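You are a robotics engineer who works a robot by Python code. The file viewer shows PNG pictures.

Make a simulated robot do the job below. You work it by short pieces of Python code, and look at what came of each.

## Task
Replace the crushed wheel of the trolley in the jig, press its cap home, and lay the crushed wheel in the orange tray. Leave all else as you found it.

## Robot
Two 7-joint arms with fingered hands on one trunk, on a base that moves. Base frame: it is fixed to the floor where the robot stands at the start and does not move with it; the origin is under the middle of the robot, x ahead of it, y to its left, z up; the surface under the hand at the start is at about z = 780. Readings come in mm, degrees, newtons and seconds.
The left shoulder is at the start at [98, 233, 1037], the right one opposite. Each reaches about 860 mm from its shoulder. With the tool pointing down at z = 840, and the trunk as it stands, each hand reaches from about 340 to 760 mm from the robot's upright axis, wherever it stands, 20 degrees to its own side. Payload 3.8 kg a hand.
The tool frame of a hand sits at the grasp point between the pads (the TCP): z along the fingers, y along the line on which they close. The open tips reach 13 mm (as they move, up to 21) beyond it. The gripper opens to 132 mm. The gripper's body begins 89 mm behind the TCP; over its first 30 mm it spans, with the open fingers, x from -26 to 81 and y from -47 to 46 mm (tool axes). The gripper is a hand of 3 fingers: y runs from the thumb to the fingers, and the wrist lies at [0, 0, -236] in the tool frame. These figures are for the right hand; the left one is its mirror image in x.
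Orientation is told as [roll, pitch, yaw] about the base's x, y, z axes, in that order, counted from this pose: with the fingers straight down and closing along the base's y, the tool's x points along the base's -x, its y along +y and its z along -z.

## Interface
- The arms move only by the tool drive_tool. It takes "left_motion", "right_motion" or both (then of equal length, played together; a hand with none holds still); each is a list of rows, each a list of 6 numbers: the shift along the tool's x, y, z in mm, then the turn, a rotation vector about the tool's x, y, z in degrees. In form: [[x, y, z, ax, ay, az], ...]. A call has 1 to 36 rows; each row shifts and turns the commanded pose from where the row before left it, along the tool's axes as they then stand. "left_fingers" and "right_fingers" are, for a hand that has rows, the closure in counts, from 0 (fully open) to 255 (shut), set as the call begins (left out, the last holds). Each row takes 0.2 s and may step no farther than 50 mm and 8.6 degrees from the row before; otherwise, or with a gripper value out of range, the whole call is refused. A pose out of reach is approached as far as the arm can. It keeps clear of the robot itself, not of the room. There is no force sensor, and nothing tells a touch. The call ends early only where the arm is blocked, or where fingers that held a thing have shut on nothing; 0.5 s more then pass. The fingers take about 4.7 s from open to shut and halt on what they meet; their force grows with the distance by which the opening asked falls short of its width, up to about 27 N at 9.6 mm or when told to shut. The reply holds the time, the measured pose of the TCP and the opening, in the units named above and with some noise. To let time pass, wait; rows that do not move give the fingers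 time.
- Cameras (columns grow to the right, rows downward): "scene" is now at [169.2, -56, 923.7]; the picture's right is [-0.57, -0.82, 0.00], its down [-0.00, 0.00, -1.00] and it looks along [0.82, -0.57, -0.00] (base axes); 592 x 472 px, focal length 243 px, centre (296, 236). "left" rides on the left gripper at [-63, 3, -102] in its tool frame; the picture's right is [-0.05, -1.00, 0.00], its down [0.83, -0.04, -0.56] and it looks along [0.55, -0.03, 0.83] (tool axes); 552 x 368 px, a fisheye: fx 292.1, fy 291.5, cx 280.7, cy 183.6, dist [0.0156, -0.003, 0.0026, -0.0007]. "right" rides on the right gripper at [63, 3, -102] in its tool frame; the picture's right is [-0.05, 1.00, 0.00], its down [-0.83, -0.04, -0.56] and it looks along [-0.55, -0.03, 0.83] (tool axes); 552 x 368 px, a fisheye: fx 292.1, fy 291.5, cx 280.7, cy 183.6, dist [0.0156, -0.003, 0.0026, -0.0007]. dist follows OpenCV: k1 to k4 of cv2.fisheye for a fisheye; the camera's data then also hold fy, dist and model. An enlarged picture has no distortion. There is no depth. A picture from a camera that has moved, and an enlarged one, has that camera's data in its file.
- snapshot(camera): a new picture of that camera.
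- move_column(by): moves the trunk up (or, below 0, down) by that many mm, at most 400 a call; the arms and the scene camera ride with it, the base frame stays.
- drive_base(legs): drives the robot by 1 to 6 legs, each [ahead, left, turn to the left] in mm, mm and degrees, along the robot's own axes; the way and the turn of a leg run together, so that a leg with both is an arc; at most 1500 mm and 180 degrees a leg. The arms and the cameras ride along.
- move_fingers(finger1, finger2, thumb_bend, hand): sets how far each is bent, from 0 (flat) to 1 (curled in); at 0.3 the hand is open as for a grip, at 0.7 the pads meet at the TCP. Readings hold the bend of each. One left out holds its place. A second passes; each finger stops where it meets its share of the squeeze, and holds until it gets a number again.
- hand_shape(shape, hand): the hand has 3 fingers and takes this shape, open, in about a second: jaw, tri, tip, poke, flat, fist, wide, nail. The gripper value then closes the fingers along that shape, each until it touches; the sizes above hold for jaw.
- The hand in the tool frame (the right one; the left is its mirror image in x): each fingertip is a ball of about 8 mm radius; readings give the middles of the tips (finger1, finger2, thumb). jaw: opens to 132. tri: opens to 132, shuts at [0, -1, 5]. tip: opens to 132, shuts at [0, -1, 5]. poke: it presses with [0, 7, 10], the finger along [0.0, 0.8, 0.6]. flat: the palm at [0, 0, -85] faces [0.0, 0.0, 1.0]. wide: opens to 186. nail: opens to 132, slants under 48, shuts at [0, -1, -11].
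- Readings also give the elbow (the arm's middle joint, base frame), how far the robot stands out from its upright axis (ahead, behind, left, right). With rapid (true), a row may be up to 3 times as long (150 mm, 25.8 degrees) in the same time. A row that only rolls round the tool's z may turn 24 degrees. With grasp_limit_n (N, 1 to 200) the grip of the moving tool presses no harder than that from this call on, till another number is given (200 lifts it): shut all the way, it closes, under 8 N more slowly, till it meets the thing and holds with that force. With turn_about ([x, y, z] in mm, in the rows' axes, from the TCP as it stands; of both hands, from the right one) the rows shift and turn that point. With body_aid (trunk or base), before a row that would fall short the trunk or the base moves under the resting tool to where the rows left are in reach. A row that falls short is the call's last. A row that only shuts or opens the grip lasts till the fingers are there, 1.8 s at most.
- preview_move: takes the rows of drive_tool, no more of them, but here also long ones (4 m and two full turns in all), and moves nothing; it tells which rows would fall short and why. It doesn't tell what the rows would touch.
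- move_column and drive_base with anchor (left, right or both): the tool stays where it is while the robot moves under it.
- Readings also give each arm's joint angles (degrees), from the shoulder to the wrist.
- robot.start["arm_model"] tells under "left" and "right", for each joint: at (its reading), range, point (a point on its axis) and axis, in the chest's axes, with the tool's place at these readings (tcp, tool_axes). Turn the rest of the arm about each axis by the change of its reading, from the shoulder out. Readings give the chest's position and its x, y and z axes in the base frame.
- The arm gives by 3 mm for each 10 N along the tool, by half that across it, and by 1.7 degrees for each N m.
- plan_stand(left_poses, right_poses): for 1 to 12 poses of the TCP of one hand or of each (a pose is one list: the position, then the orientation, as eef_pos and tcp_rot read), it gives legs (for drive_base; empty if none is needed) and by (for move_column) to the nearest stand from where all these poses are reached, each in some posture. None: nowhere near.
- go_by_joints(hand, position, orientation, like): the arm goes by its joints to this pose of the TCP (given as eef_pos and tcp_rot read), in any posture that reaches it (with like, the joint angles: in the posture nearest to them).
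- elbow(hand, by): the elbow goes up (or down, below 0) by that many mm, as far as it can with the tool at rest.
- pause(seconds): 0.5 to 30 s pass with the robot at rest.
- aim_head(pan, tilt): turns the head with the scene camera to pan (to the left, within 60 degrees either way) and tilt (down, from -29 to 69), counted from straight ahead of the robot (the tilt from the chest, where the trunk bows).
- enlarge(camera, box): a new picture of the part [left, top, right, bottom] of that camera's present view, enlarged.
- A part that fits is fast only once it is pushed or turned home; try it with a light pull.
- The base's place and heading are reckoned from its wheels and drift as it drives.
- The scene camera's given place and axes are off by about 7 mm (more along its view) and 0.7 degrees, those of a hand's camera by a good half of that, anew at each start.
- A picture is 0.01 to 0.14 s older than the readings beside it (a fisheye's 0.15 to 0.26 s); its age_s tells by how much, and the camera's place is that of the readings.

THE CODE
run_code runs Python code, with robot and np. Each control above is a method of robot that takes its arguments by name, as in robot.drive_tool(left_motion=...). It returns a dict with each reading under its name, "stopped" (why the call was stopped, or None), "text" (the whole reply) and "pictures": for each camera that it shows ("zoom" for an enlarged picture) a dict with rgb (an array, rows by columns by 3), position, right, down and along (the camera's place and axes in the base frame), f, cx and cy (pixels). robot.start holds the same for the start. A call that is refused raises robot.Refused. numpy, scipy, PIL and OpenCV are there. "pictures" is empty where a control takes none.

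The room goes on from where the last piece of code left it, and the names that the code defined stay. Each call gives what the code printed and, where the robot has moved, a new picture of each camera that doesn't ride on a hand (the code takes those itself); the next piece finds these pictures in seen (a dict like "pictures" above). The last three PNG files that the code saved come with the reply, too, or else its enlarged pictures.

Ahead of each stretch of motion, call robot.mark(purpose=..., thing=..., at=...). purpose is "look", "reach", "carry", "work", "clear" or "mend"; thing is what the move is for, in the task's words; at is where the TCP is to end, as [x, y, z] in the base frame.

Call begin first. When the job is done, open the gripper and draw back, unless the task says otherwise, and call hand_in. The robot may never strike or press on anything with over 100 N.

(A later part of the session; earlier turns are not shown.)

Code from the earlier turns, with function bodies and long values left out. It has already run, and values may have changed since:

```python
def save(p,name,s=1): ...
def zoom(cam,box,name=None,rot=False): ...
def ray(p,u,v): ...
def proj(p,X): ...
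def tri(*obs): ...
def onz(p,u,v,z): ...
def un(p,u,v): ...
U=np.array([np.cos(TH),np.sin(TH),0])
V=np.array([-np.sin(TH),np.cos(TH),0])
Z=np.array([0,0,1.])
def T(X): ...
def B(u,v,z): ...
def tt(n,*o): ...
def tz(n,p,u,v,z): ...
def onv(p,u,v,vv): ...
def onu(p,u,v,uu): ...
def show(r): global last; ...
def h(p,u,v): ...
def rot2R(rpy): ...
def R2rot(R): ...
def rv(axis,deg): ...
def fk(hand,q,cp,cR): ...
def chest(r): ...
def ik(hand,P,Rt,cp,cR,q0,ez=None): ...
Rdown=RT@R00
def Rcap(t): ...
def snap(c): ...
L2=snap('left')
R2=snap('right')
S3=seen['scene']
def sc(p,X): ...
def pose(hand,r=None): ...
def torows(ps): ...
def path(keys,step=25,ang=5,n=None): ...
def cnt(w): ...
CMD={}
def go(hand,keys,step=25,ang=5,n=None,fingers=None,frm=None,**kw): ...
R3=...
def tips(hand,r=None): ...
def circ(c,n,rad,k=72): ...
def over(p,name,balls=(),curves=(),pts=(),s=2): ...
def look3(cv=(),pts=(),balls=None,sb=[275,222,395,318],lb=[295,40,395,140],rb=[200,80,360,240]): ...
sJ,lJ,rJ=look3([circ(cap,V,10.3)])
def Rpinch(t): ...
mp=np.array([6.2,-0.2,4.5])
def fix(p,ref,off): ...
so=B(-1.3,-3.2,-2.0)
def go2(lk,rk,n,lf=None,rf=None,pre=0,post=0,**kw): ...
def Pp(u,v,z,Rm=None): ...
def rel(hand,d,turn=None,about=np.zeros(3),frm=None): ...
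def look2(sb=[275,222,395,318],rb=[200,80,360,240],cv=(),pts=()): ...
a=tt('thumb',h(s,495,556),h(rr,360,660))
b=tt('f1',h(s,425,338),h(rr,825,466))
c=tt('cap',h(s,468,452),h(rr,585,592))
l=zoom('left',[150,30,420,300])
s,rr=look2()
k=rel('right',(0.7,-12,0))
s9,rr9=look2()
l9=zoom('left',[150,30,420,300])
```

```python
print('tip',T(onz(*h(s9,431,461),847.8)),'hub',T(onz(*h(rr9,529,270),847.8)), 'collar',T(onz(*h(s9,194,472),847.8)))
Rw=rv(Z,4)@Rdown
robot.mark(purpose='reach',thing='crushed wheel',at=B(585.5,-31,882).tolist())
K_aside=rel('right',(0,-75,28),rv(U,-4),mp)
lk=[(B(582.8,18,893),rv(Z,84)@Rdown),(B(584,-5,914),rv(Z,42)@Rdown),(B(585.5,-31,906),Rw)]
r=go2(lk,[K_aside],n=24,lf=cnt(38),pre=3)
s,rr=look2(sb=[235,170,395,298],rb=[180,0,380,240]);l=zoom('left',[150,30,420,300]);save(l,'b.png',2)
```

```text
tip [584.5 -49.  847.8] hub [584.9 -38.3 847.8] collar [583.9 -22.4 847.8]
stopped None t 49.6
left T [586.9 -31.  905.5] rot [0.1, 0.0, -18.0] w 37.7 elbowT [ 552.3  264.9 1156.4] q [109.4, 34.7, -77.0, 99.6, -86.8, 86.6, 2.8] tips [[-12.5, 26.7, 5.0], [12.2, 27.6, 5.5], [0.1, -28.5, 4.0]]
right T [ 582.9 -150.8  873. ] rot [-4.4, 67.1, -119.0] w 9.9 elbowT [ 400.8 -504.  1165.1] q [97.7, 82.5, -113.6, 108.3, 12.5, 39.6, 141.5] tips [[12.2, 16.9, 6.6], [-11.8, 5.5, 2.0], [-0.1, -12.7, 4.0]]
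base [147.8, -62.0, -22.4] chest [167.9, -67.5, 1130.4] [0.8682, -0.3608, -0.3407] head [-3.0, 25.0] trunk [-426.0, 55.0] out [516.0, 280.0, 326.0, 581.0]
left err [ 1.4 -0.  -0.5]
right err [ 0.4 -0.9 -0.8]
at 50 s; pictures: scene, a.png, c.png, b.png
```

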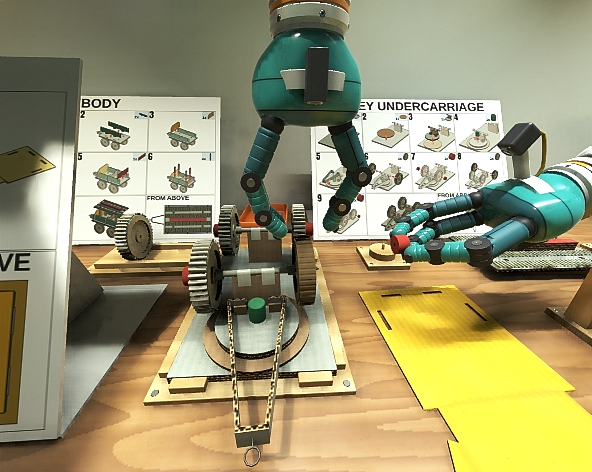

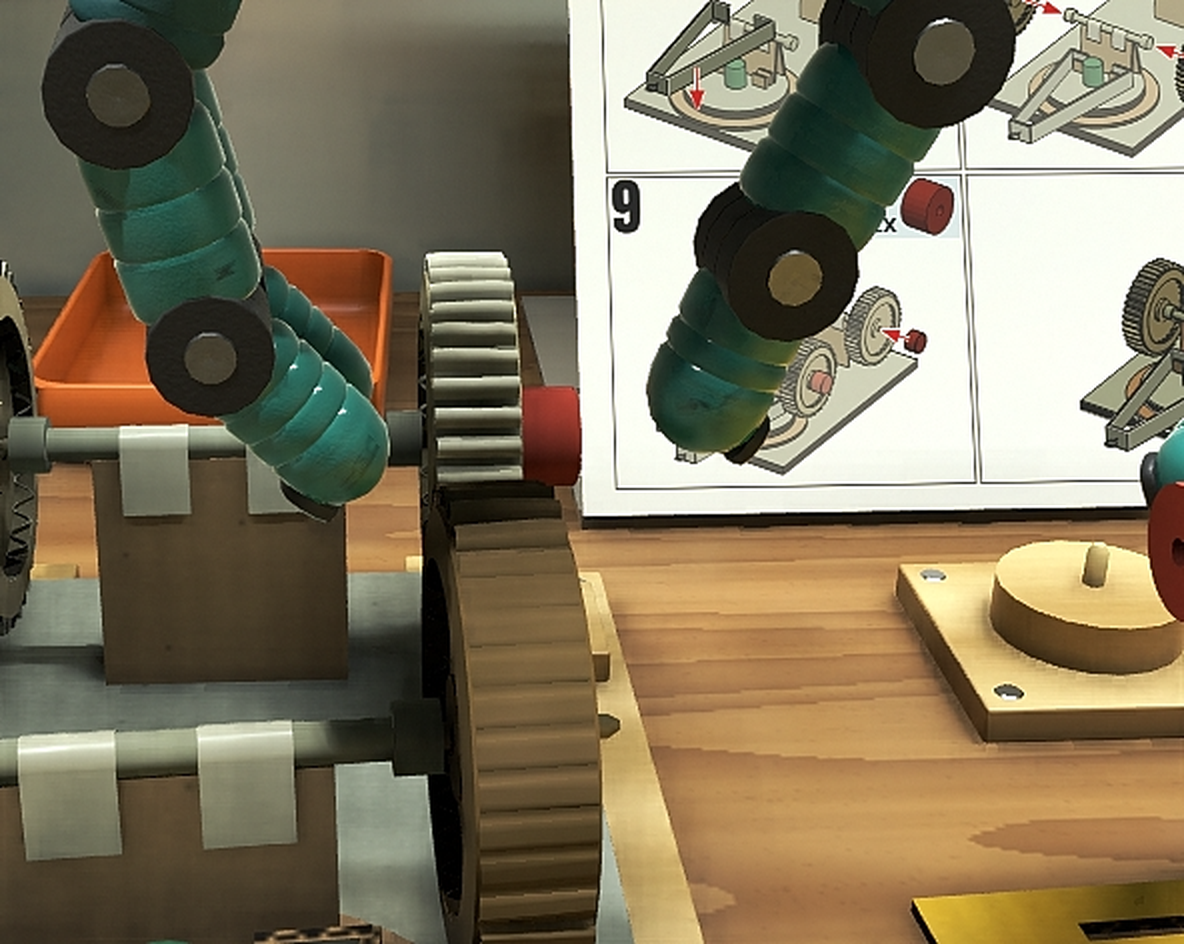

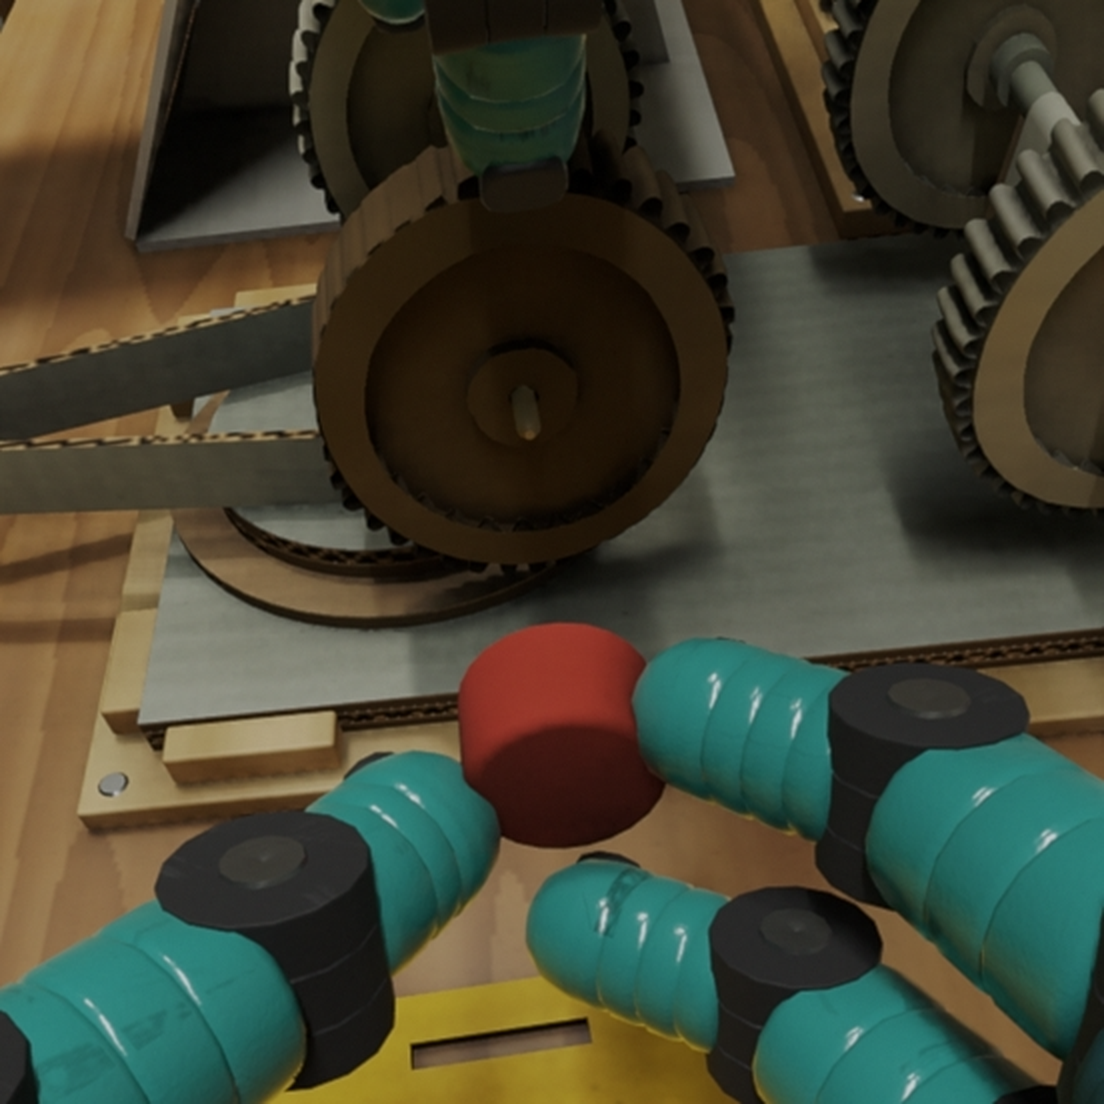

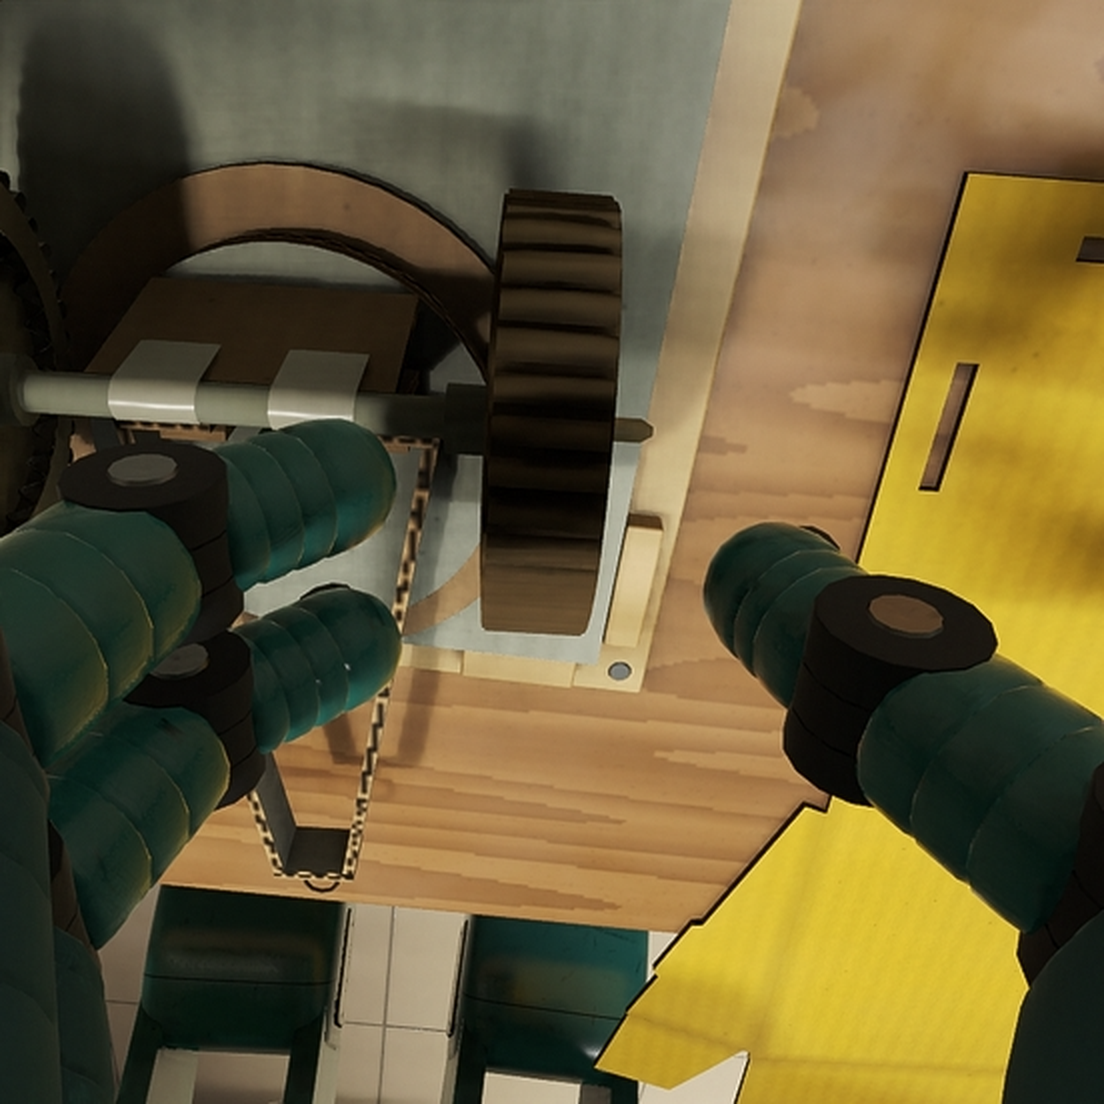

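```python
print('tip',T(tri(h(s,620,725),h(rr,528,436))[0]),T(onz(*h(l,653,431),847.8)))
r=go('left',[(B(584,-31,881.5),Rw)],n=4,fingers=cnt(24))
r=robot.drive_tool(left_motion=[[0]*6]*4,left_fingers=255,grasp_limit_n=12);show(r)
s10,rr10=look2(sb=[255,200,395,312],rb=[200,10,340,150]);l10=zoom('left',[180,70,380,270]);save(l10,'b.png',2);r10=last
```

```text
tip [584.1 -49.3 848.6] [584.5 -52.2 847.8]
stopped None t 50.9
left T [583.  -30.8 881.7] rot [0.0, 0.0, -18.0] w 22.1 elbowT [ 552.2  264.9 1143.9] q [107.3, 34.0, -78.6, 100.0, -89.3, 84.9, 3.4] tips [[-11.8, 20.1, 6.3], [12.5, 19.7, 5.9], [0.5, -20.1, 4.5]]
right T [ 582.9 -150.6  873. ] rot [-4.5, 67.1, -119.0] w 9.9 elbowT [ 400.8 -504.  1165.1] q [97.7, 82.4, -113.6, 108.3, 12.5, 39.6, 141.5] tips [[12.2, 16.9, 6.6], [-11.8, 5.5, 2.0], [-0.1, -12.7, 4.0]]
base [147.8, -62.1, -22.4] chest [167.9, -67.5, 1130.4] [0.8682, -0.3608, -0.3406] head [-3.0, 25.0] trunk [-426.0, 55.0] out [514.0, 280.0, 327.0, 581.0]
err [-1.   0.2  0.2] [ 0.  0. -0.]
stopped None t 52.4
left T [582.9 -30.9 882. ] rot [0.0, 0.0, -18.0] w 14.2 elbowT [ 552.2  264.9 1143.9] q [107.4, 34.0, -78.6, 100.0, -89.3, 84.9, 3.4] tips [[-11.7, 14.8, 5.4], [12.6, 14.9, 4.9], [0.0, -16.5, 4.0]]
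right T [ 582.9 -150.6  873. ] rot [-4.5, 67.1, -119.0] w 9.9 elbowT [ 400.8 -504.  1165.1] q [97.7, 82.4, -113.6, 108.3, 12.5, 39.6, 141.5] tips [[12.2, 16.9, 6.6], [-11.8, 5.5, 2.0], [-0.1, -12.7, 4.0]]
base [147.8, -62.1, -22.4] chest [167.9, -67.5, 1130.4] [0.8682, -0.3608, -0.3406] head [-3.0, 25.0] trunk [-426.0, 55.0] out [513.0, 280.0, 326.0, 581.0]
at 52 s; pictures: scene, a.png, c.png, b.png
```

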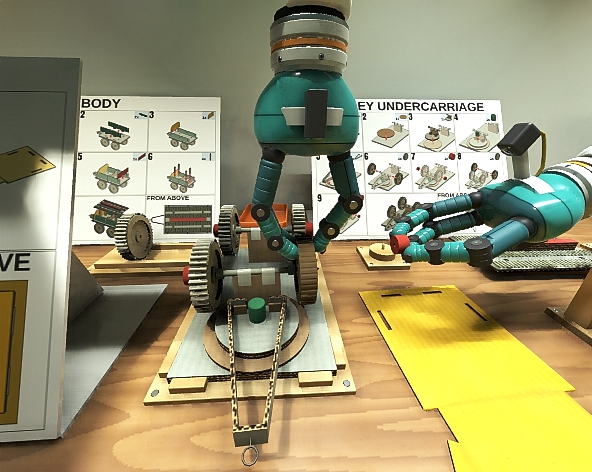

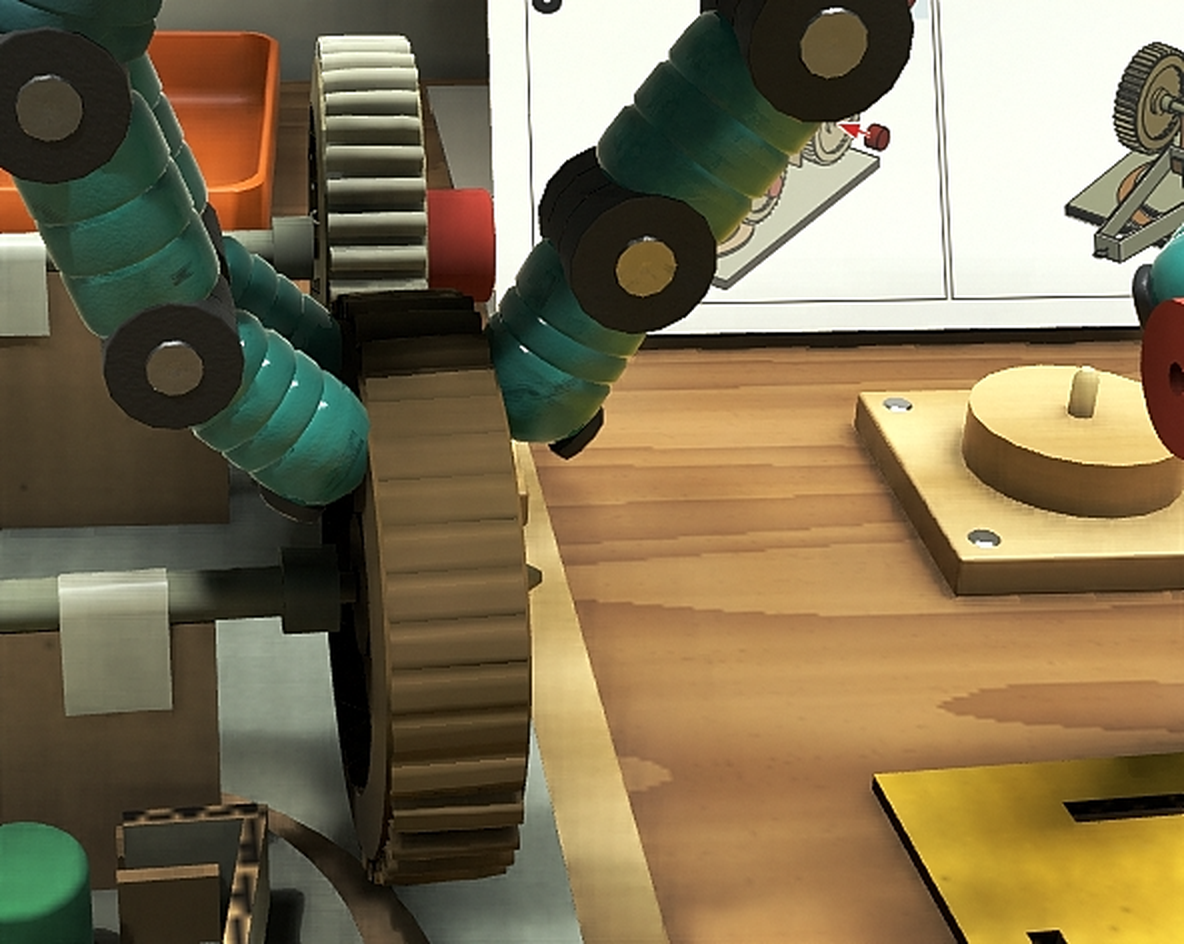

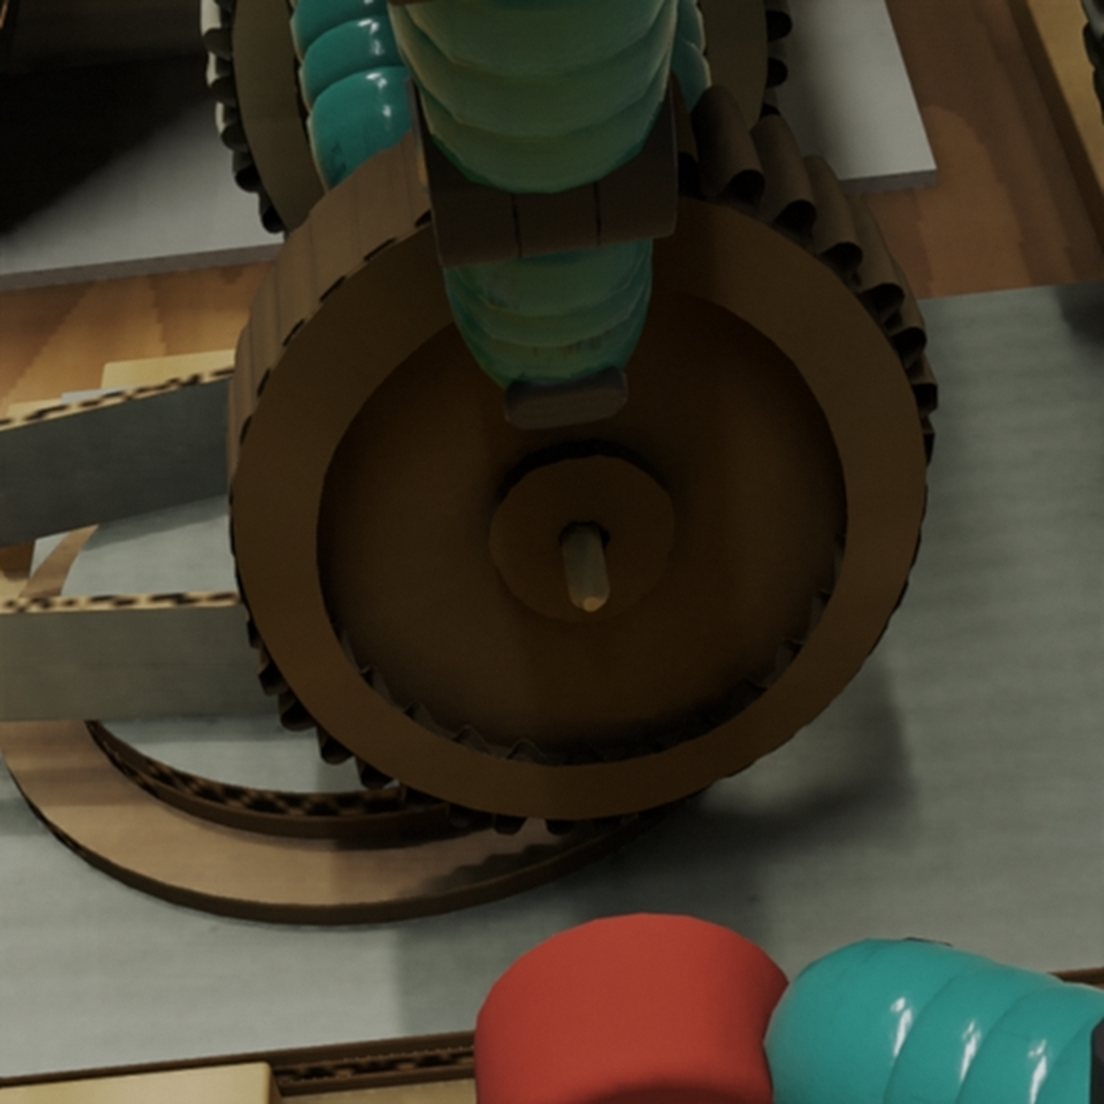

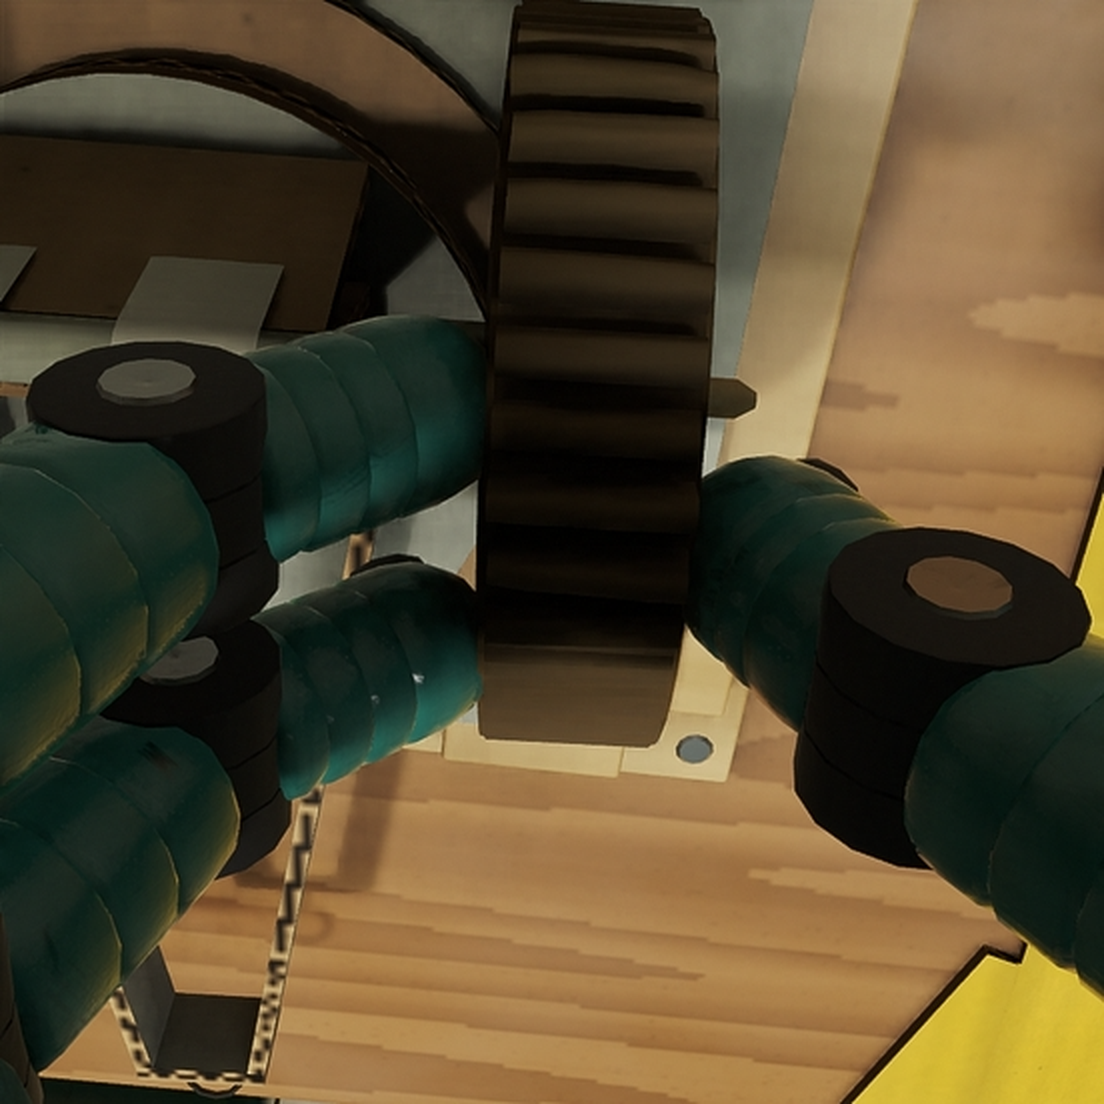

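```python
K_wheel_on=CMD['left']
robot.mark(purpose='work',thing='crushed wheel (slide it off the axle)',at=rel('left',(2,-34,0))[0].tolist())
r=go('left',[rel('left',(0.7,-11,0))],n=5)
s,rr=look2(sb=[255,200,395,312],rb=[200,10,340,150])
```

```text
stopped None t 53.8
left T [585.5 -42.4 883.2] rot [0.1, 0.0, -18.0] w 14.2 elbowT [ 551.9  253.8 1146.1] q [107.8, 32.1, -78.5, 98.0, -89.2, 85.0, 3.4] tips [[-11.7, 14.8, 5.4], [12.6, 14.9, 4.9], [0.0, -16.5, 4.0]]
right T [ 582.9 -150.6  873. ] rot [-4.5, 67.1, -119.0] w 9.9 elbowT [ 400.8 -504.  1165.1] q [97.7, 82.4, -113.6, 108.3, 12.5, 39.6, 141.5] tips [[12.2, 16.9, 6.6], [-11.8, 5.5, 2.0], [-0.1, -12.7, 4.0]]
base [147.8, -62.0, -22.4] chest [167.8, -67.5, 1130.4] [0.8682, -0.3608, -0.3406] head [-3.0, 25.0] trunk [-426.0, 55.0] out [515.0, 280.0, 322.0, 581.0]
err [ 0.8 -0.4  1.7] [ 0.1  0.  -0. ]
at 54 s; pictures: scene, a.png, c.png
```

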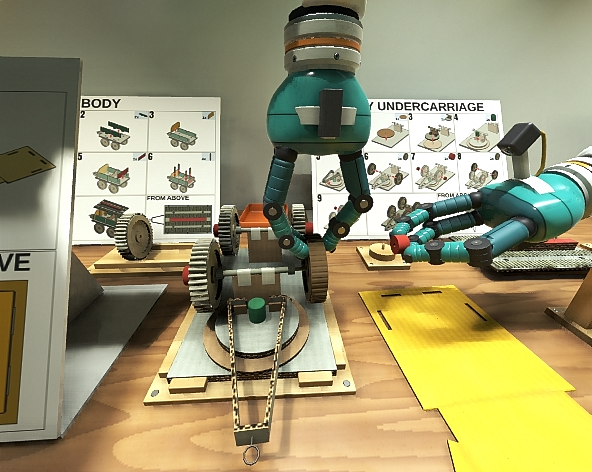

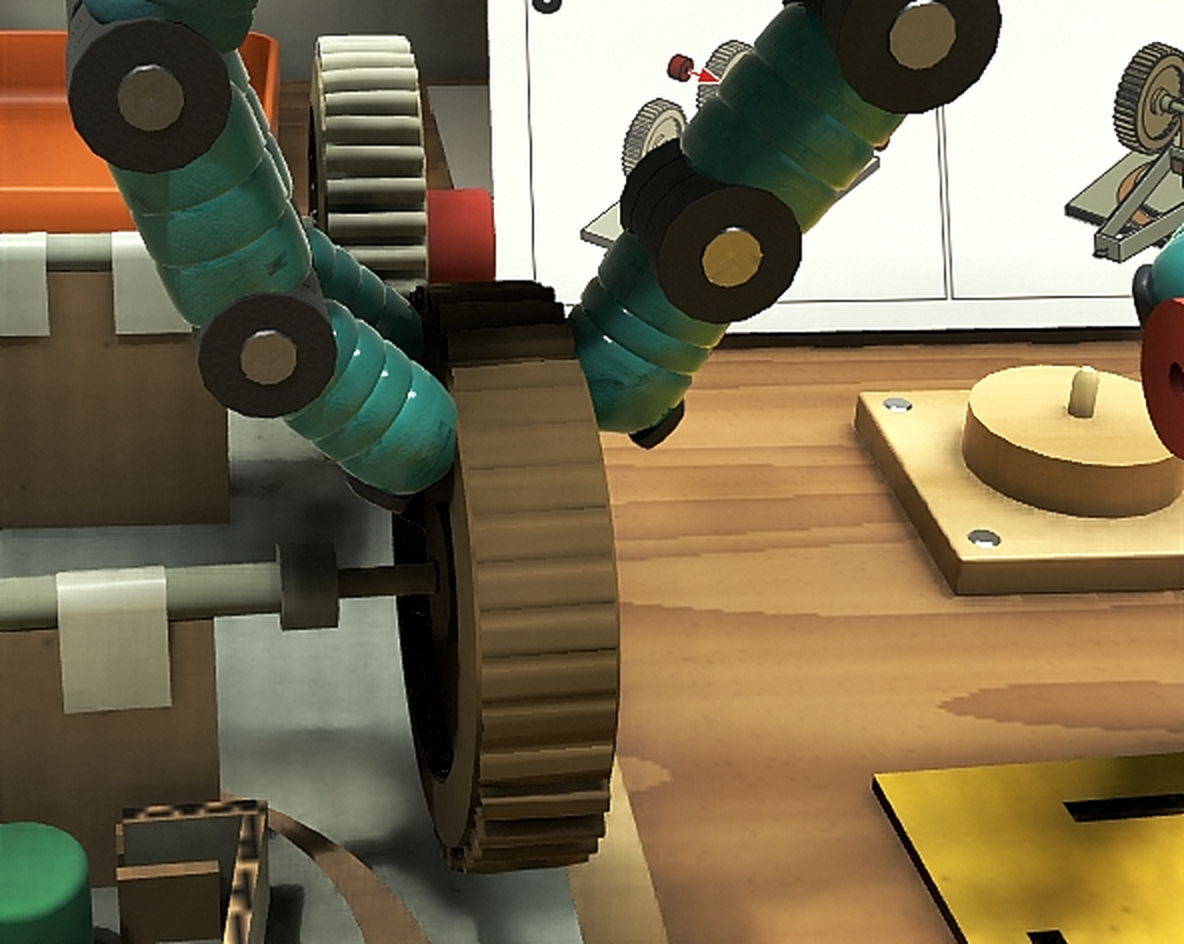

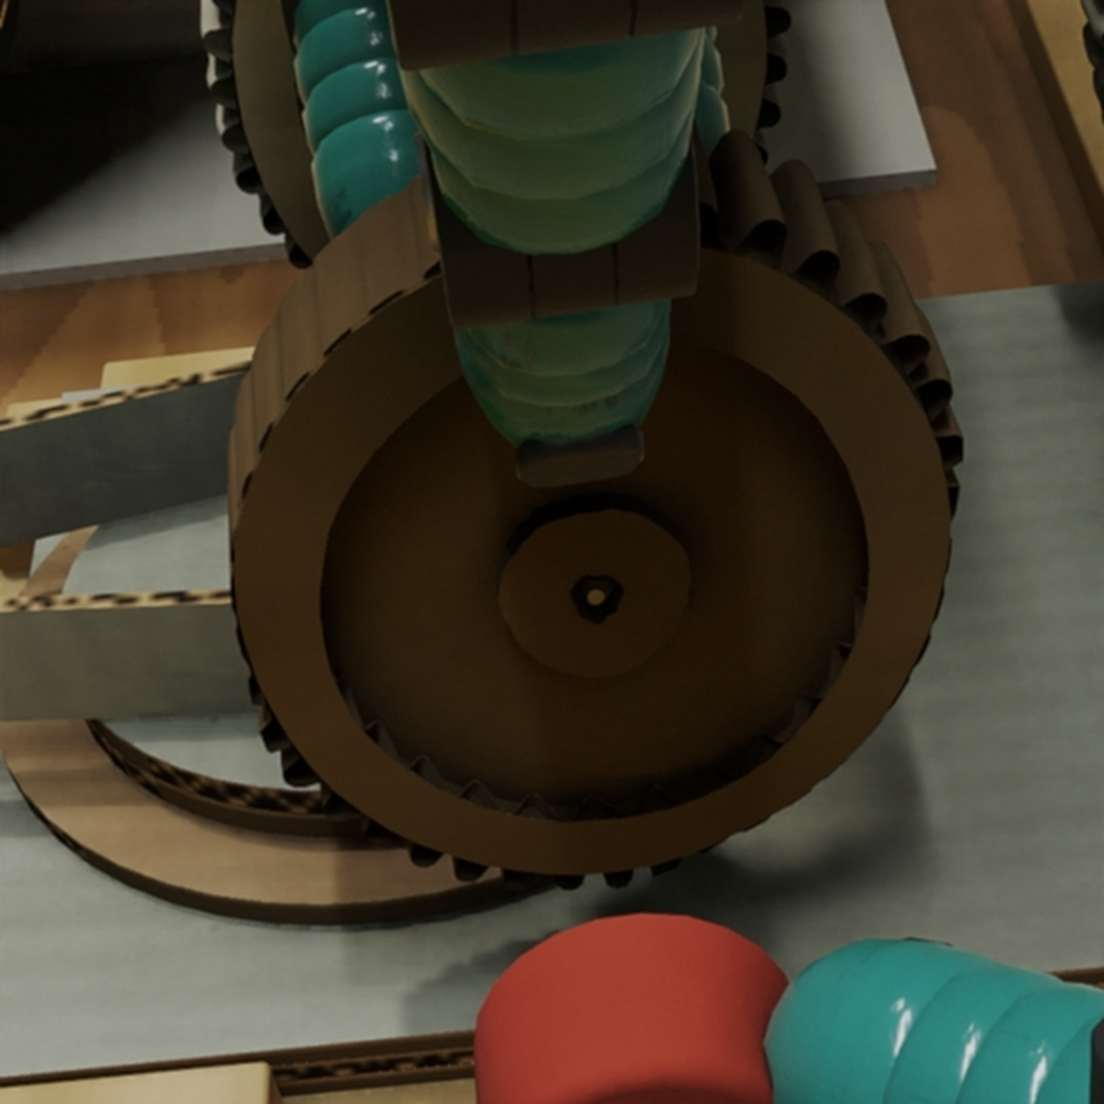

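```python
r=go('left',[rel('left',(1.2,-22,-0.7))],n=6)
K_wheel_off=CMD['left']
s11,rr11=look2(sb=[255,200,395,312],rb=[200,10,340,150]);l11=zoom('left',[180,70,380,270]);r11=last
sT=fix(zoom('scene',[105,165,325,275]),sJ,so);save(sT,'b.png',2)
```

```text
stopped None t 55.3
left T [584.1 -63.8 881.6] rot [0.1, 0.0, -18.0] w 14.2 elbowT [ 556.3  230.5 1143.9] q [108.6, 28.4, -78.6, 94.3, -89.2, 85.2, 3.4] tips [[-11.7, 14.8, 5.4], [12.6, 14.9, 4.9], [0.0, -16.5, 4.0]]
right T [ 582.9 -150.7  872.9] rot [-4.5, 67.1, -119.0] w 9.9 elbowT [ 400.8 -504.  1165.1] q [97.7, 82.4, -113.6, 108.3, 12.5, 39.6, 141.5] tips [[12.2, 16.9, 6.6], [-11.8, 5.5, 2.0], [-0.1, -12.7, 4.0]]
base [147.8, -62.0, -22.4] chest [167.8, -67.6, 1130.4] [0.8682, -0.3608, -0.3406] head [-3.0, 25.0] trunk [-426.0, 55.0] out [515.0, 280.0, 314.0, 581.0]
err [-1.8  0.2  0.8] [ 0.1  0.  -0. ]
at 55 s; pictures: scene, a.png, c.png, b.png
```

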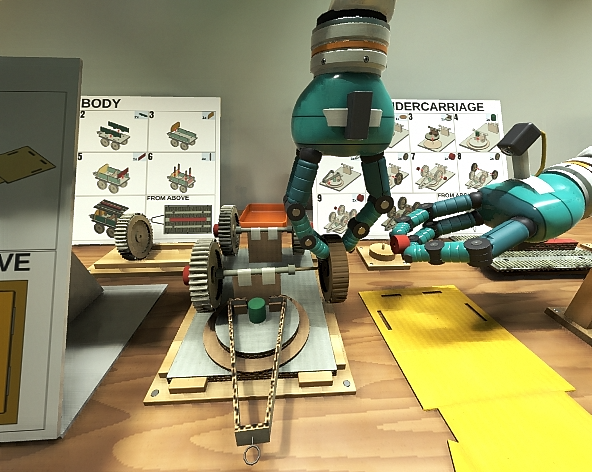

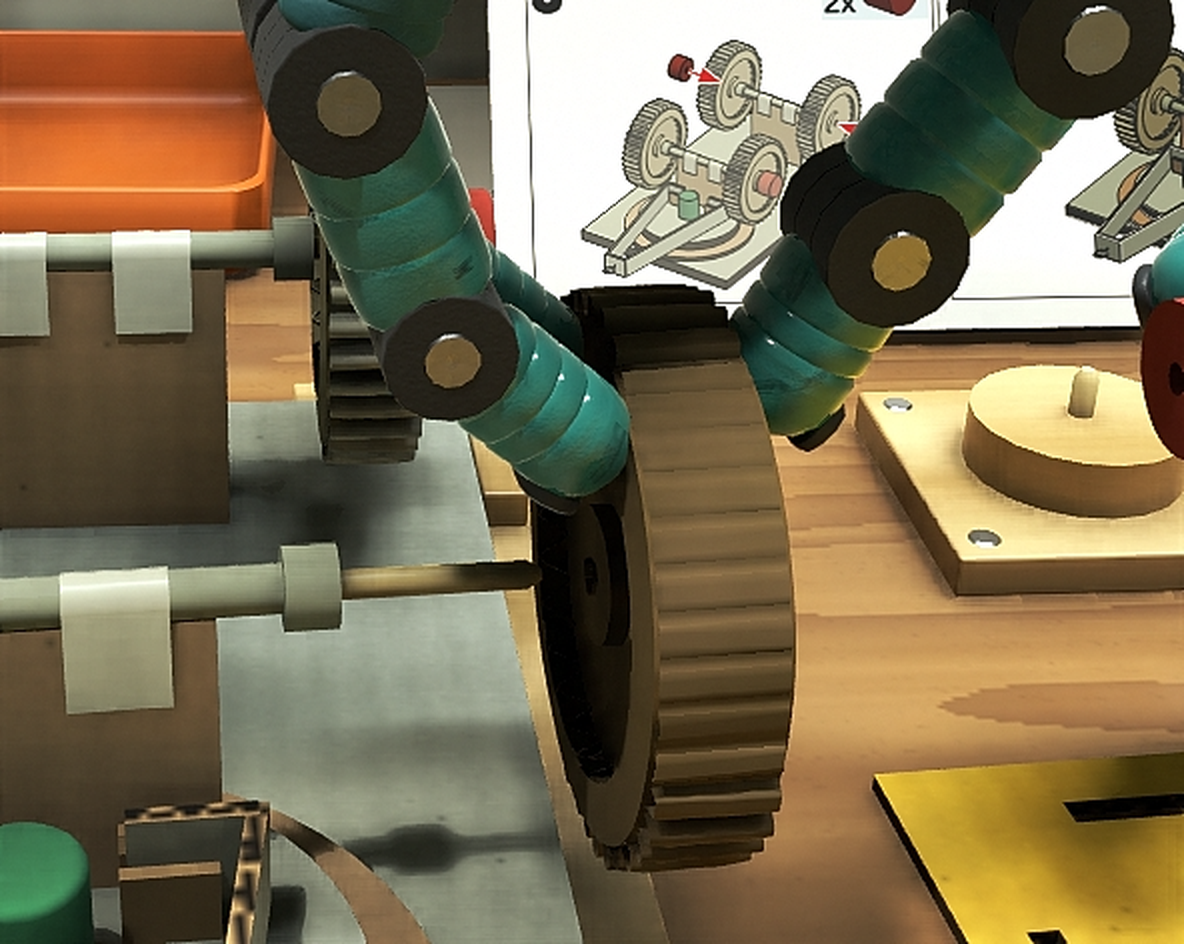

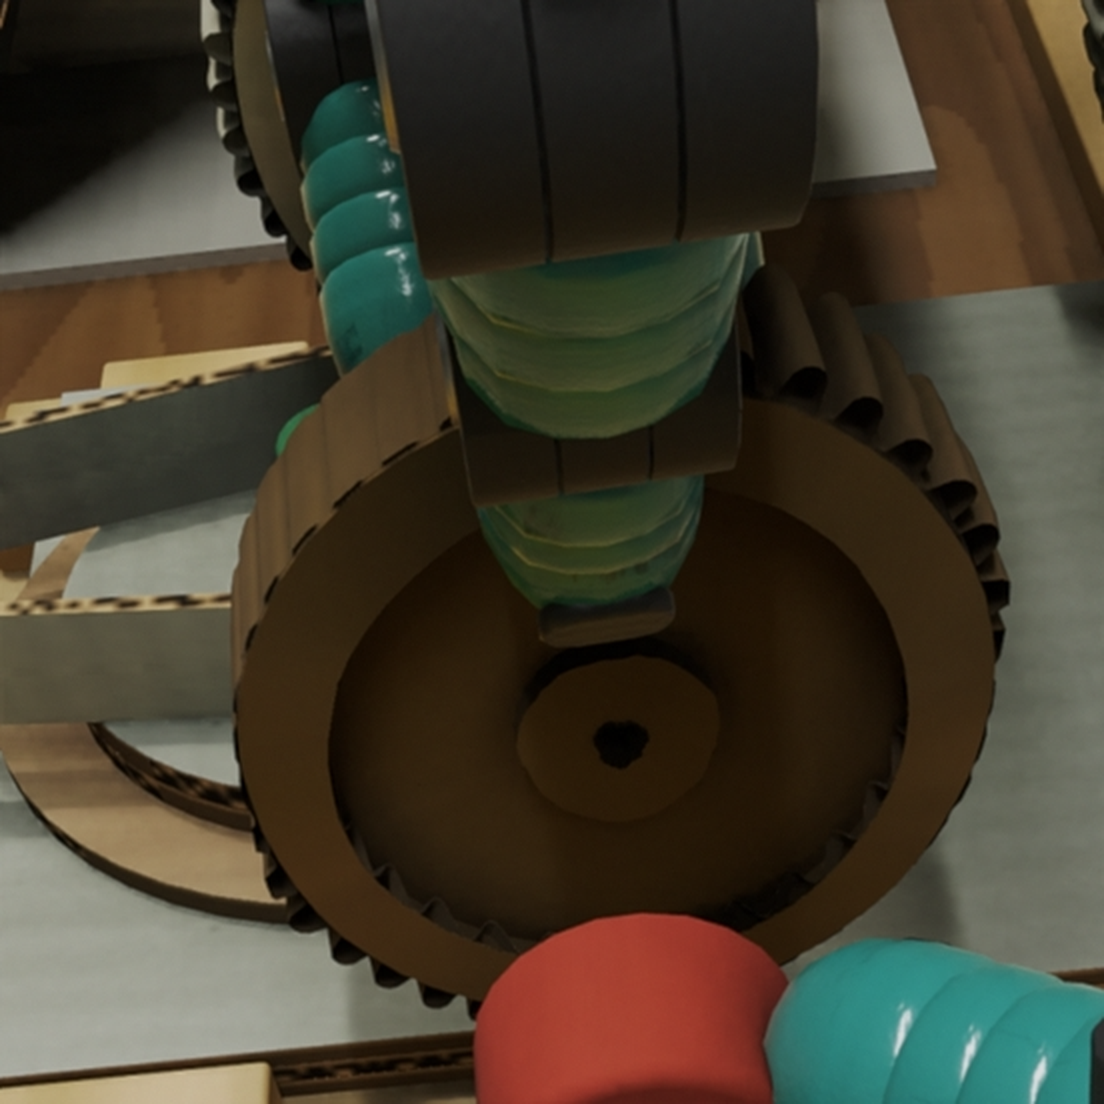

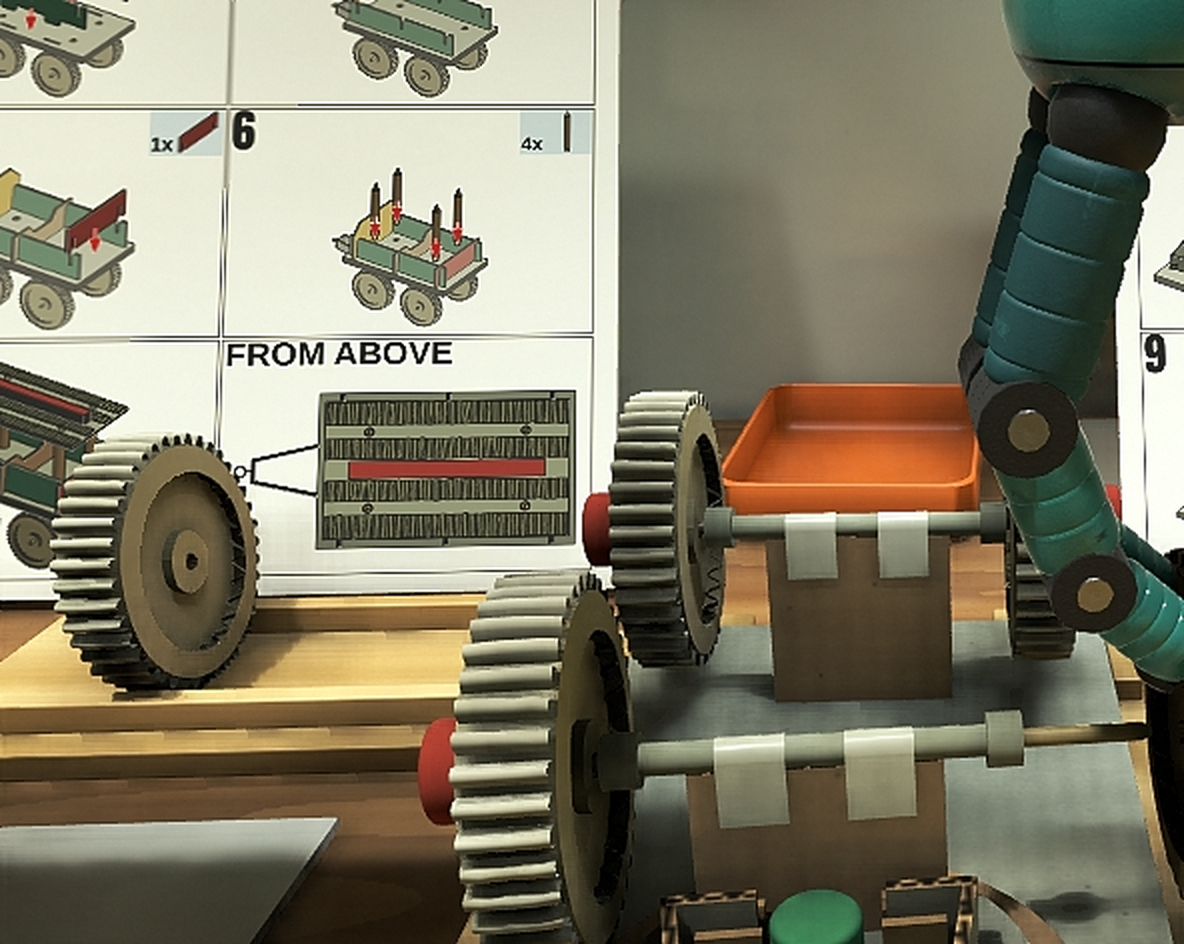

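```python
tt('tray near L',h(sT,722,484),h(R3,992,168));tt('tray near R',h(sT,975,483),h(R3,1053,286))
for z in(805,810):
    for uv in[(722,484),(975,483),(770,385)]: tz('rim',*h(sT,*uv),z)
    tz('rim farR',*h(s10,279,33),z)
tz('floor far',*h(sT,860,424),782)
tt('spare hole',h(sT,192,562),h(R2,1064,386));tz('spare hole',*h(sT,192,562),826)
tz('rear collar',*h(sT,733,527),848);tz('rear collar',*h(sT,982,522),848)
tz('sign foot',*h(sT,336,819),782);tz('mid sign bottom',*h(sT,30,600),782)
print('mid sign edge',T(onu(*h(sT,620,100),890)),'under sign edge',T(onu(*h(sT,1117,330),845)))
S3f=fix(S3,sJ,so);print('ramp top',T(onu(S3f,82,59,590)),T(onu(S3f,82,59,600)),'ramp bottom',T(onz(S3f,58,438,782)))
tt('ramp top',(S3f,82,59),h(L2,5,270))
cp,cR=chest(last)
for yaw in (90,-90):
  for tl in (50,57):
    for ez in(1090,1140):
        q,e,pts=ik('left',B(890,28,826),rv(V,-tl)@rv(Z,yaw)@Rdown,cp,cR,np.array(last['left_joint angles']),ez);print(yaw,tl,q.round(),round(e,1),T(pts[3]),T(pts[5]),T(pts[1]))
```

```text
tray near L [847.   81.4 803.5] [1.2, 1.2]
tray near R [826.1 -19.3 806.1] [2.3, 2.3]
rim [839.9  79.8 805. ]
rim [834.8 -18.7 805. ]
rim [968.1  76.2 805. ]
rim farR [960.6 -26.3 805. ]
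rim [827.1  77.5 810. ]
rim [822.2 -18.4 810. ]
rim [951.9  73.9 810. ]
rim farR [944.6 -25.8 810. ]
floor far [975.2  34.9 782. ]
spare hole [723.7 215.1 829.4] [0.2, 0.2]
spare hole [731.8 220.2 826. ]
rear collar [697.3  51.4 848. ]
rear collar [696.5 -17.9 848. ]
sign foot [658.9 157.7 782. ]
mid sign bottom [800.  322.1 782. ]
mid sign edge [890.  112.1 942.3] under sign edge [845.  -74.1 862.3]
ramp top [ 590.   136.6 1037.1] [ 600.  143. 1039.] ramp bottom [469.7 159.7 782. ]
ramp top [ 615.4  159.3 1050.1] [9.3, 9.3]
90 50 [ 100.   29.  -93.   68. -144.   54.   90.] 0.0 [ 548.3  254.  1089.9] [709.   28.  977.9] [ 228.8  235.5 1138.3]
90 50 [ 111.   27. -114.   68. -135.   45.  103.] 0.0 [ 552.5  224.9 1139.8] [709.   28.  977.9] [ 229.   234.4 1142.1]
90 57 [ 101.   29.  -99.   71. -155.   55.  102.] 0.0 [ 548.4  253.  1089.9] [691.9  28.  954.7] [ 228.8  235.5 1138.5]
90 57 [ 112.   25. -119.   71. -146.   48.  117.] 0.0 [ 552.2  217.  1139.7] [691.8  28.  954.7] [ 229.   234.3 1142.4]
-90 50 [ 100.   29.  -93.   68. -144.   54.  -90.] 0.0 [ 548.3  253.9 1090.1] [709.   28.  977.9] [ 228.8  235.5 1138.3]
-90 50 [ 111.   27. -114.   68. -135.   45.  -77.] 0.0 [ 552.5  224.7 1140. ] [709.   27.9 977.9] [ 229.   234.4 1142.1]
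-90 57 [ 101.   29.  -99.   71. -154.   55.  -78.] 0.0 [ 548.4  252.8 1090.1] [691.8  27.9 954.7] [ 228.8  235.5 1138.5]
-90 57 [ 112.   25. -120.   71. -146.   48.  -63.] 0.0 [ 552.2  216.7 1140. ] [691.8  27.9 954.7] [ 229.   234.3 1142.4]
at 55 s; pictures: none, as the robot has not moved
```

```python
def signpts(u0,v0,v1):
    a,b=np.meshgrid(np.linspace(0,1,40),np.linspace(v0,v1,60));return (u0+154*a.ravel())[:,None]*U+b.ravel()[:,None]*V+(782+263*a.ravel())[:,None]*Z
SG=dict(ramp=signpts(469,158,580),mid=signpts(800,112,535),under=signpts(797,-74,-500))
def segd(P,a,b):
    d=b-a;t=np.clip((P-a)@d/(d@d),0,1);return np.linalg.norm(P-a-t[:,None]*d,axis=1).min()
def clr(pts): return min(segd(SG['ramp'],pts[3],pts[5]),segd(SG['ramp'],pts[1],pts[3]))
for tl in (35,42,50):
  for az in (0,15,25):
    Rt=rv(Z,az)@rv(V,-tl)@rv(Z,90)@Rdown
    edge=B(938,35,783);P=edge-Rt@np.array([0,8,71.])
    for ez in(1130,1170,1250):
        q,e,pts=ik('left',P,Rt,cp,cR,np.array(last['left_joint angles']),ez);print(tl,az,T(P),q.round(),round(e,1),T(pts[3]),T(pts[5]),'clr',round(clr(pts)))
Sx=snap('right');save(Sx,'r.png',2)
```

```text
35 0 [903.8  35.  845.7] [ 109.   26.  -99.   52. -106.   50.   63.] 0.0 [ 552.2  220.9 1129.9] [ 768.3   35.  1039.4] clr 52
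35 0 [903.8  35.  845.7] [ 118.   22. -124.   51.  -84.   38.   65.] 0.0 [ 548.5  190.4 1169.7] [ 768.3   35.  1039.4] clr 79
35 0 [903.8  35.  845.7] [ 125.   15. -145.   51.  -59.   28.   59.] 0.1 [ 539.   153.8 1190.4] [ 768.2   35.1 1039.4] clr 98
35 15 [905.   26.2 845.7] [ 112.   15. -110.   38.  -95.   54.   74.] 0.0 [ 543.5  158.7 1129.8] [ 774.1   -8.9 1039.4] clr 77
35 15 [905.   26.2 845.7] [ 121.    8. -145.   37.  -57.   42.   70.] 0.0 [ 532.2  121.9 1157.1] [ 774.1   -8.8 1039.4] clr 108
35 15 [905.   26.2 845.7] [ 121.    8. -145.   38.  -57.   42.   70.] 0.2 [ 532.2  122.1 1157.6] [ 773.9   -8.7 1039.4] clr 109
35 25 [907.   20.6 845.7] [ 108.    1. -104.   11.  -96.   61.   68.] 2.4 [ 516.7   95.9 1088.8] [ 781.2  -34.6 1039.1] clr 108
35 25 [907.   20.6 845.7] [ 111.    0. -133.   13.  -66.   57.   69.] 2.5 [ 517.7   96.6 1092.5] [ 781.1  -34.5 1039.1] clr 108
35 25 [907.   20.6 845.7] [ 113.   -0. -145.   15.  -54.   55.   69.] 2.7 [ 518.7   96.9 1098. ] [ 780.9  -34.4 1039.1] clr 109
42 0 [896.4  35.  841.1] [ 108.   29. -101.   62. -122.   49.   80.] 0.0 [ 552.5  240.2 1129.9] [ 738.4   35.  1016.8] clr 38
42 0 [896.4  35.  841.1] [ 117.   25. -121.   62. -110.   38.   87.] 0.0 [ 550.6  210.5 1169.8] [ 738.4   35.  1016.8] clr 63
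42 0 [896.4  35.  841.1] [ 127.   16. -145.   62.  -92.   24.   92.] 0.1 [ 537.8  156.7 1202.4] [ 738.3   35.1 1016.8] clr 91
42 15 [897.9  24.2 841.1] [ 111.   18. -108.   50. -113.   55.   90.] 0.0 [ 547.3  177.1 1129.9] [ 745.2  -16.6 1016.8] clr 66
42 15 [897.9  24.2 841.1] [ 122.   10. -139.   49.  -85.   41.   93.] 0.0 [ 534.7  131.1 1169.5] [ 745.2  -16.6 1016.8] clr 107
42 15 [897.9  24.2 841.1] [ 124.    8. -145.   49.  -78.   38.   92.] 0.1 [ 530.4  120.2 1173.9] [ 745.   -16.5 1016.8] clr 114
42 25 [900.3  17.4 841.1] [ 118.    2. -143.   32.  -71.   50.   88.] 0.0 [ 522.4   98.5 1128.9] [ 757.1  -49.3 1016.8] clr 119
42 25 [900.3  17.4 841.1] [ 118.    2. -145.   32.  -69.   49.   88.] 0.1 [ 521.5   96.4 1130.1] [ 756.9  -49.2 1016.8] clr 121
42 25 [900.3  17.4 841.1] [ 118.    2. -145.   32.  -69.   49.   88.] 0.4 [ 521.7   96.6 1131. ] [ 756.7  -49.  1016.8] clr 121
50 0 [888.8  35.  834.8] [ 108.   30. -106.   70. -138.   49.   98.] 0.0 [ 552.3  246.7 1129.9] [707.8  35.  986.7] clr 21
50 0 [888.8  35.  834.8] [ 117.   25. -124.   70. -131.   41.  110.] 0.0 [ 550.7  212.  1169.7] [707.8  35.  986.7] clr 48
50 0 [888.8  35.  834.8] [ 126.   16. -145.   70. -124.   29.  125.] 0.1 [ 538.   156.6 1200.9] [707.7  35.  986.7] clr 78
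50 15 [890.4  22.3 834.8] [ 112.   18. -113.   57. -125.   57.  105.] 0.0 [ 547.3  177.  1129.9] [715.6 -24.6 986.7] clr 64
50 15 [890.4  22.3 834.8] [ 123.    9. -140.   57. -104.   43.  113.] 0.0 [ 532.9  126.  1169.5] [715.6 -24.6 986.7] clr 107
50 15 [890.4  22.3 834.8] [ 124.    7. -145.   57.  -99.   40.  114.] 0.1 [ 528.2  114.4 1174. ] [715.5 -24.5 986.8] clr 115
50 25 [893.4  14.2 834.8] [ 117.    3. -136.   40.  -95.   53.  105.] 0.0 [ 523.9  101.6 1129.5] [729.3 -62.3 986.7] clr 119
50 25 [893.4  14.2 834.8] [ 119.    1. -145.   40.  -85.   49.  105.] 0.1 [ 518.6   90.1 1134.7] [729.3 -62.2 986.7] clr 129
50 25 [893.4  14.2 834.8] [ 119.    1. -145.   40.  -85.   49.  106.] 0.3 [ 518.7   90.2 1135.2] [729.1 -62.  986.8] clr 129
at 55 s; pictures: r.png
```

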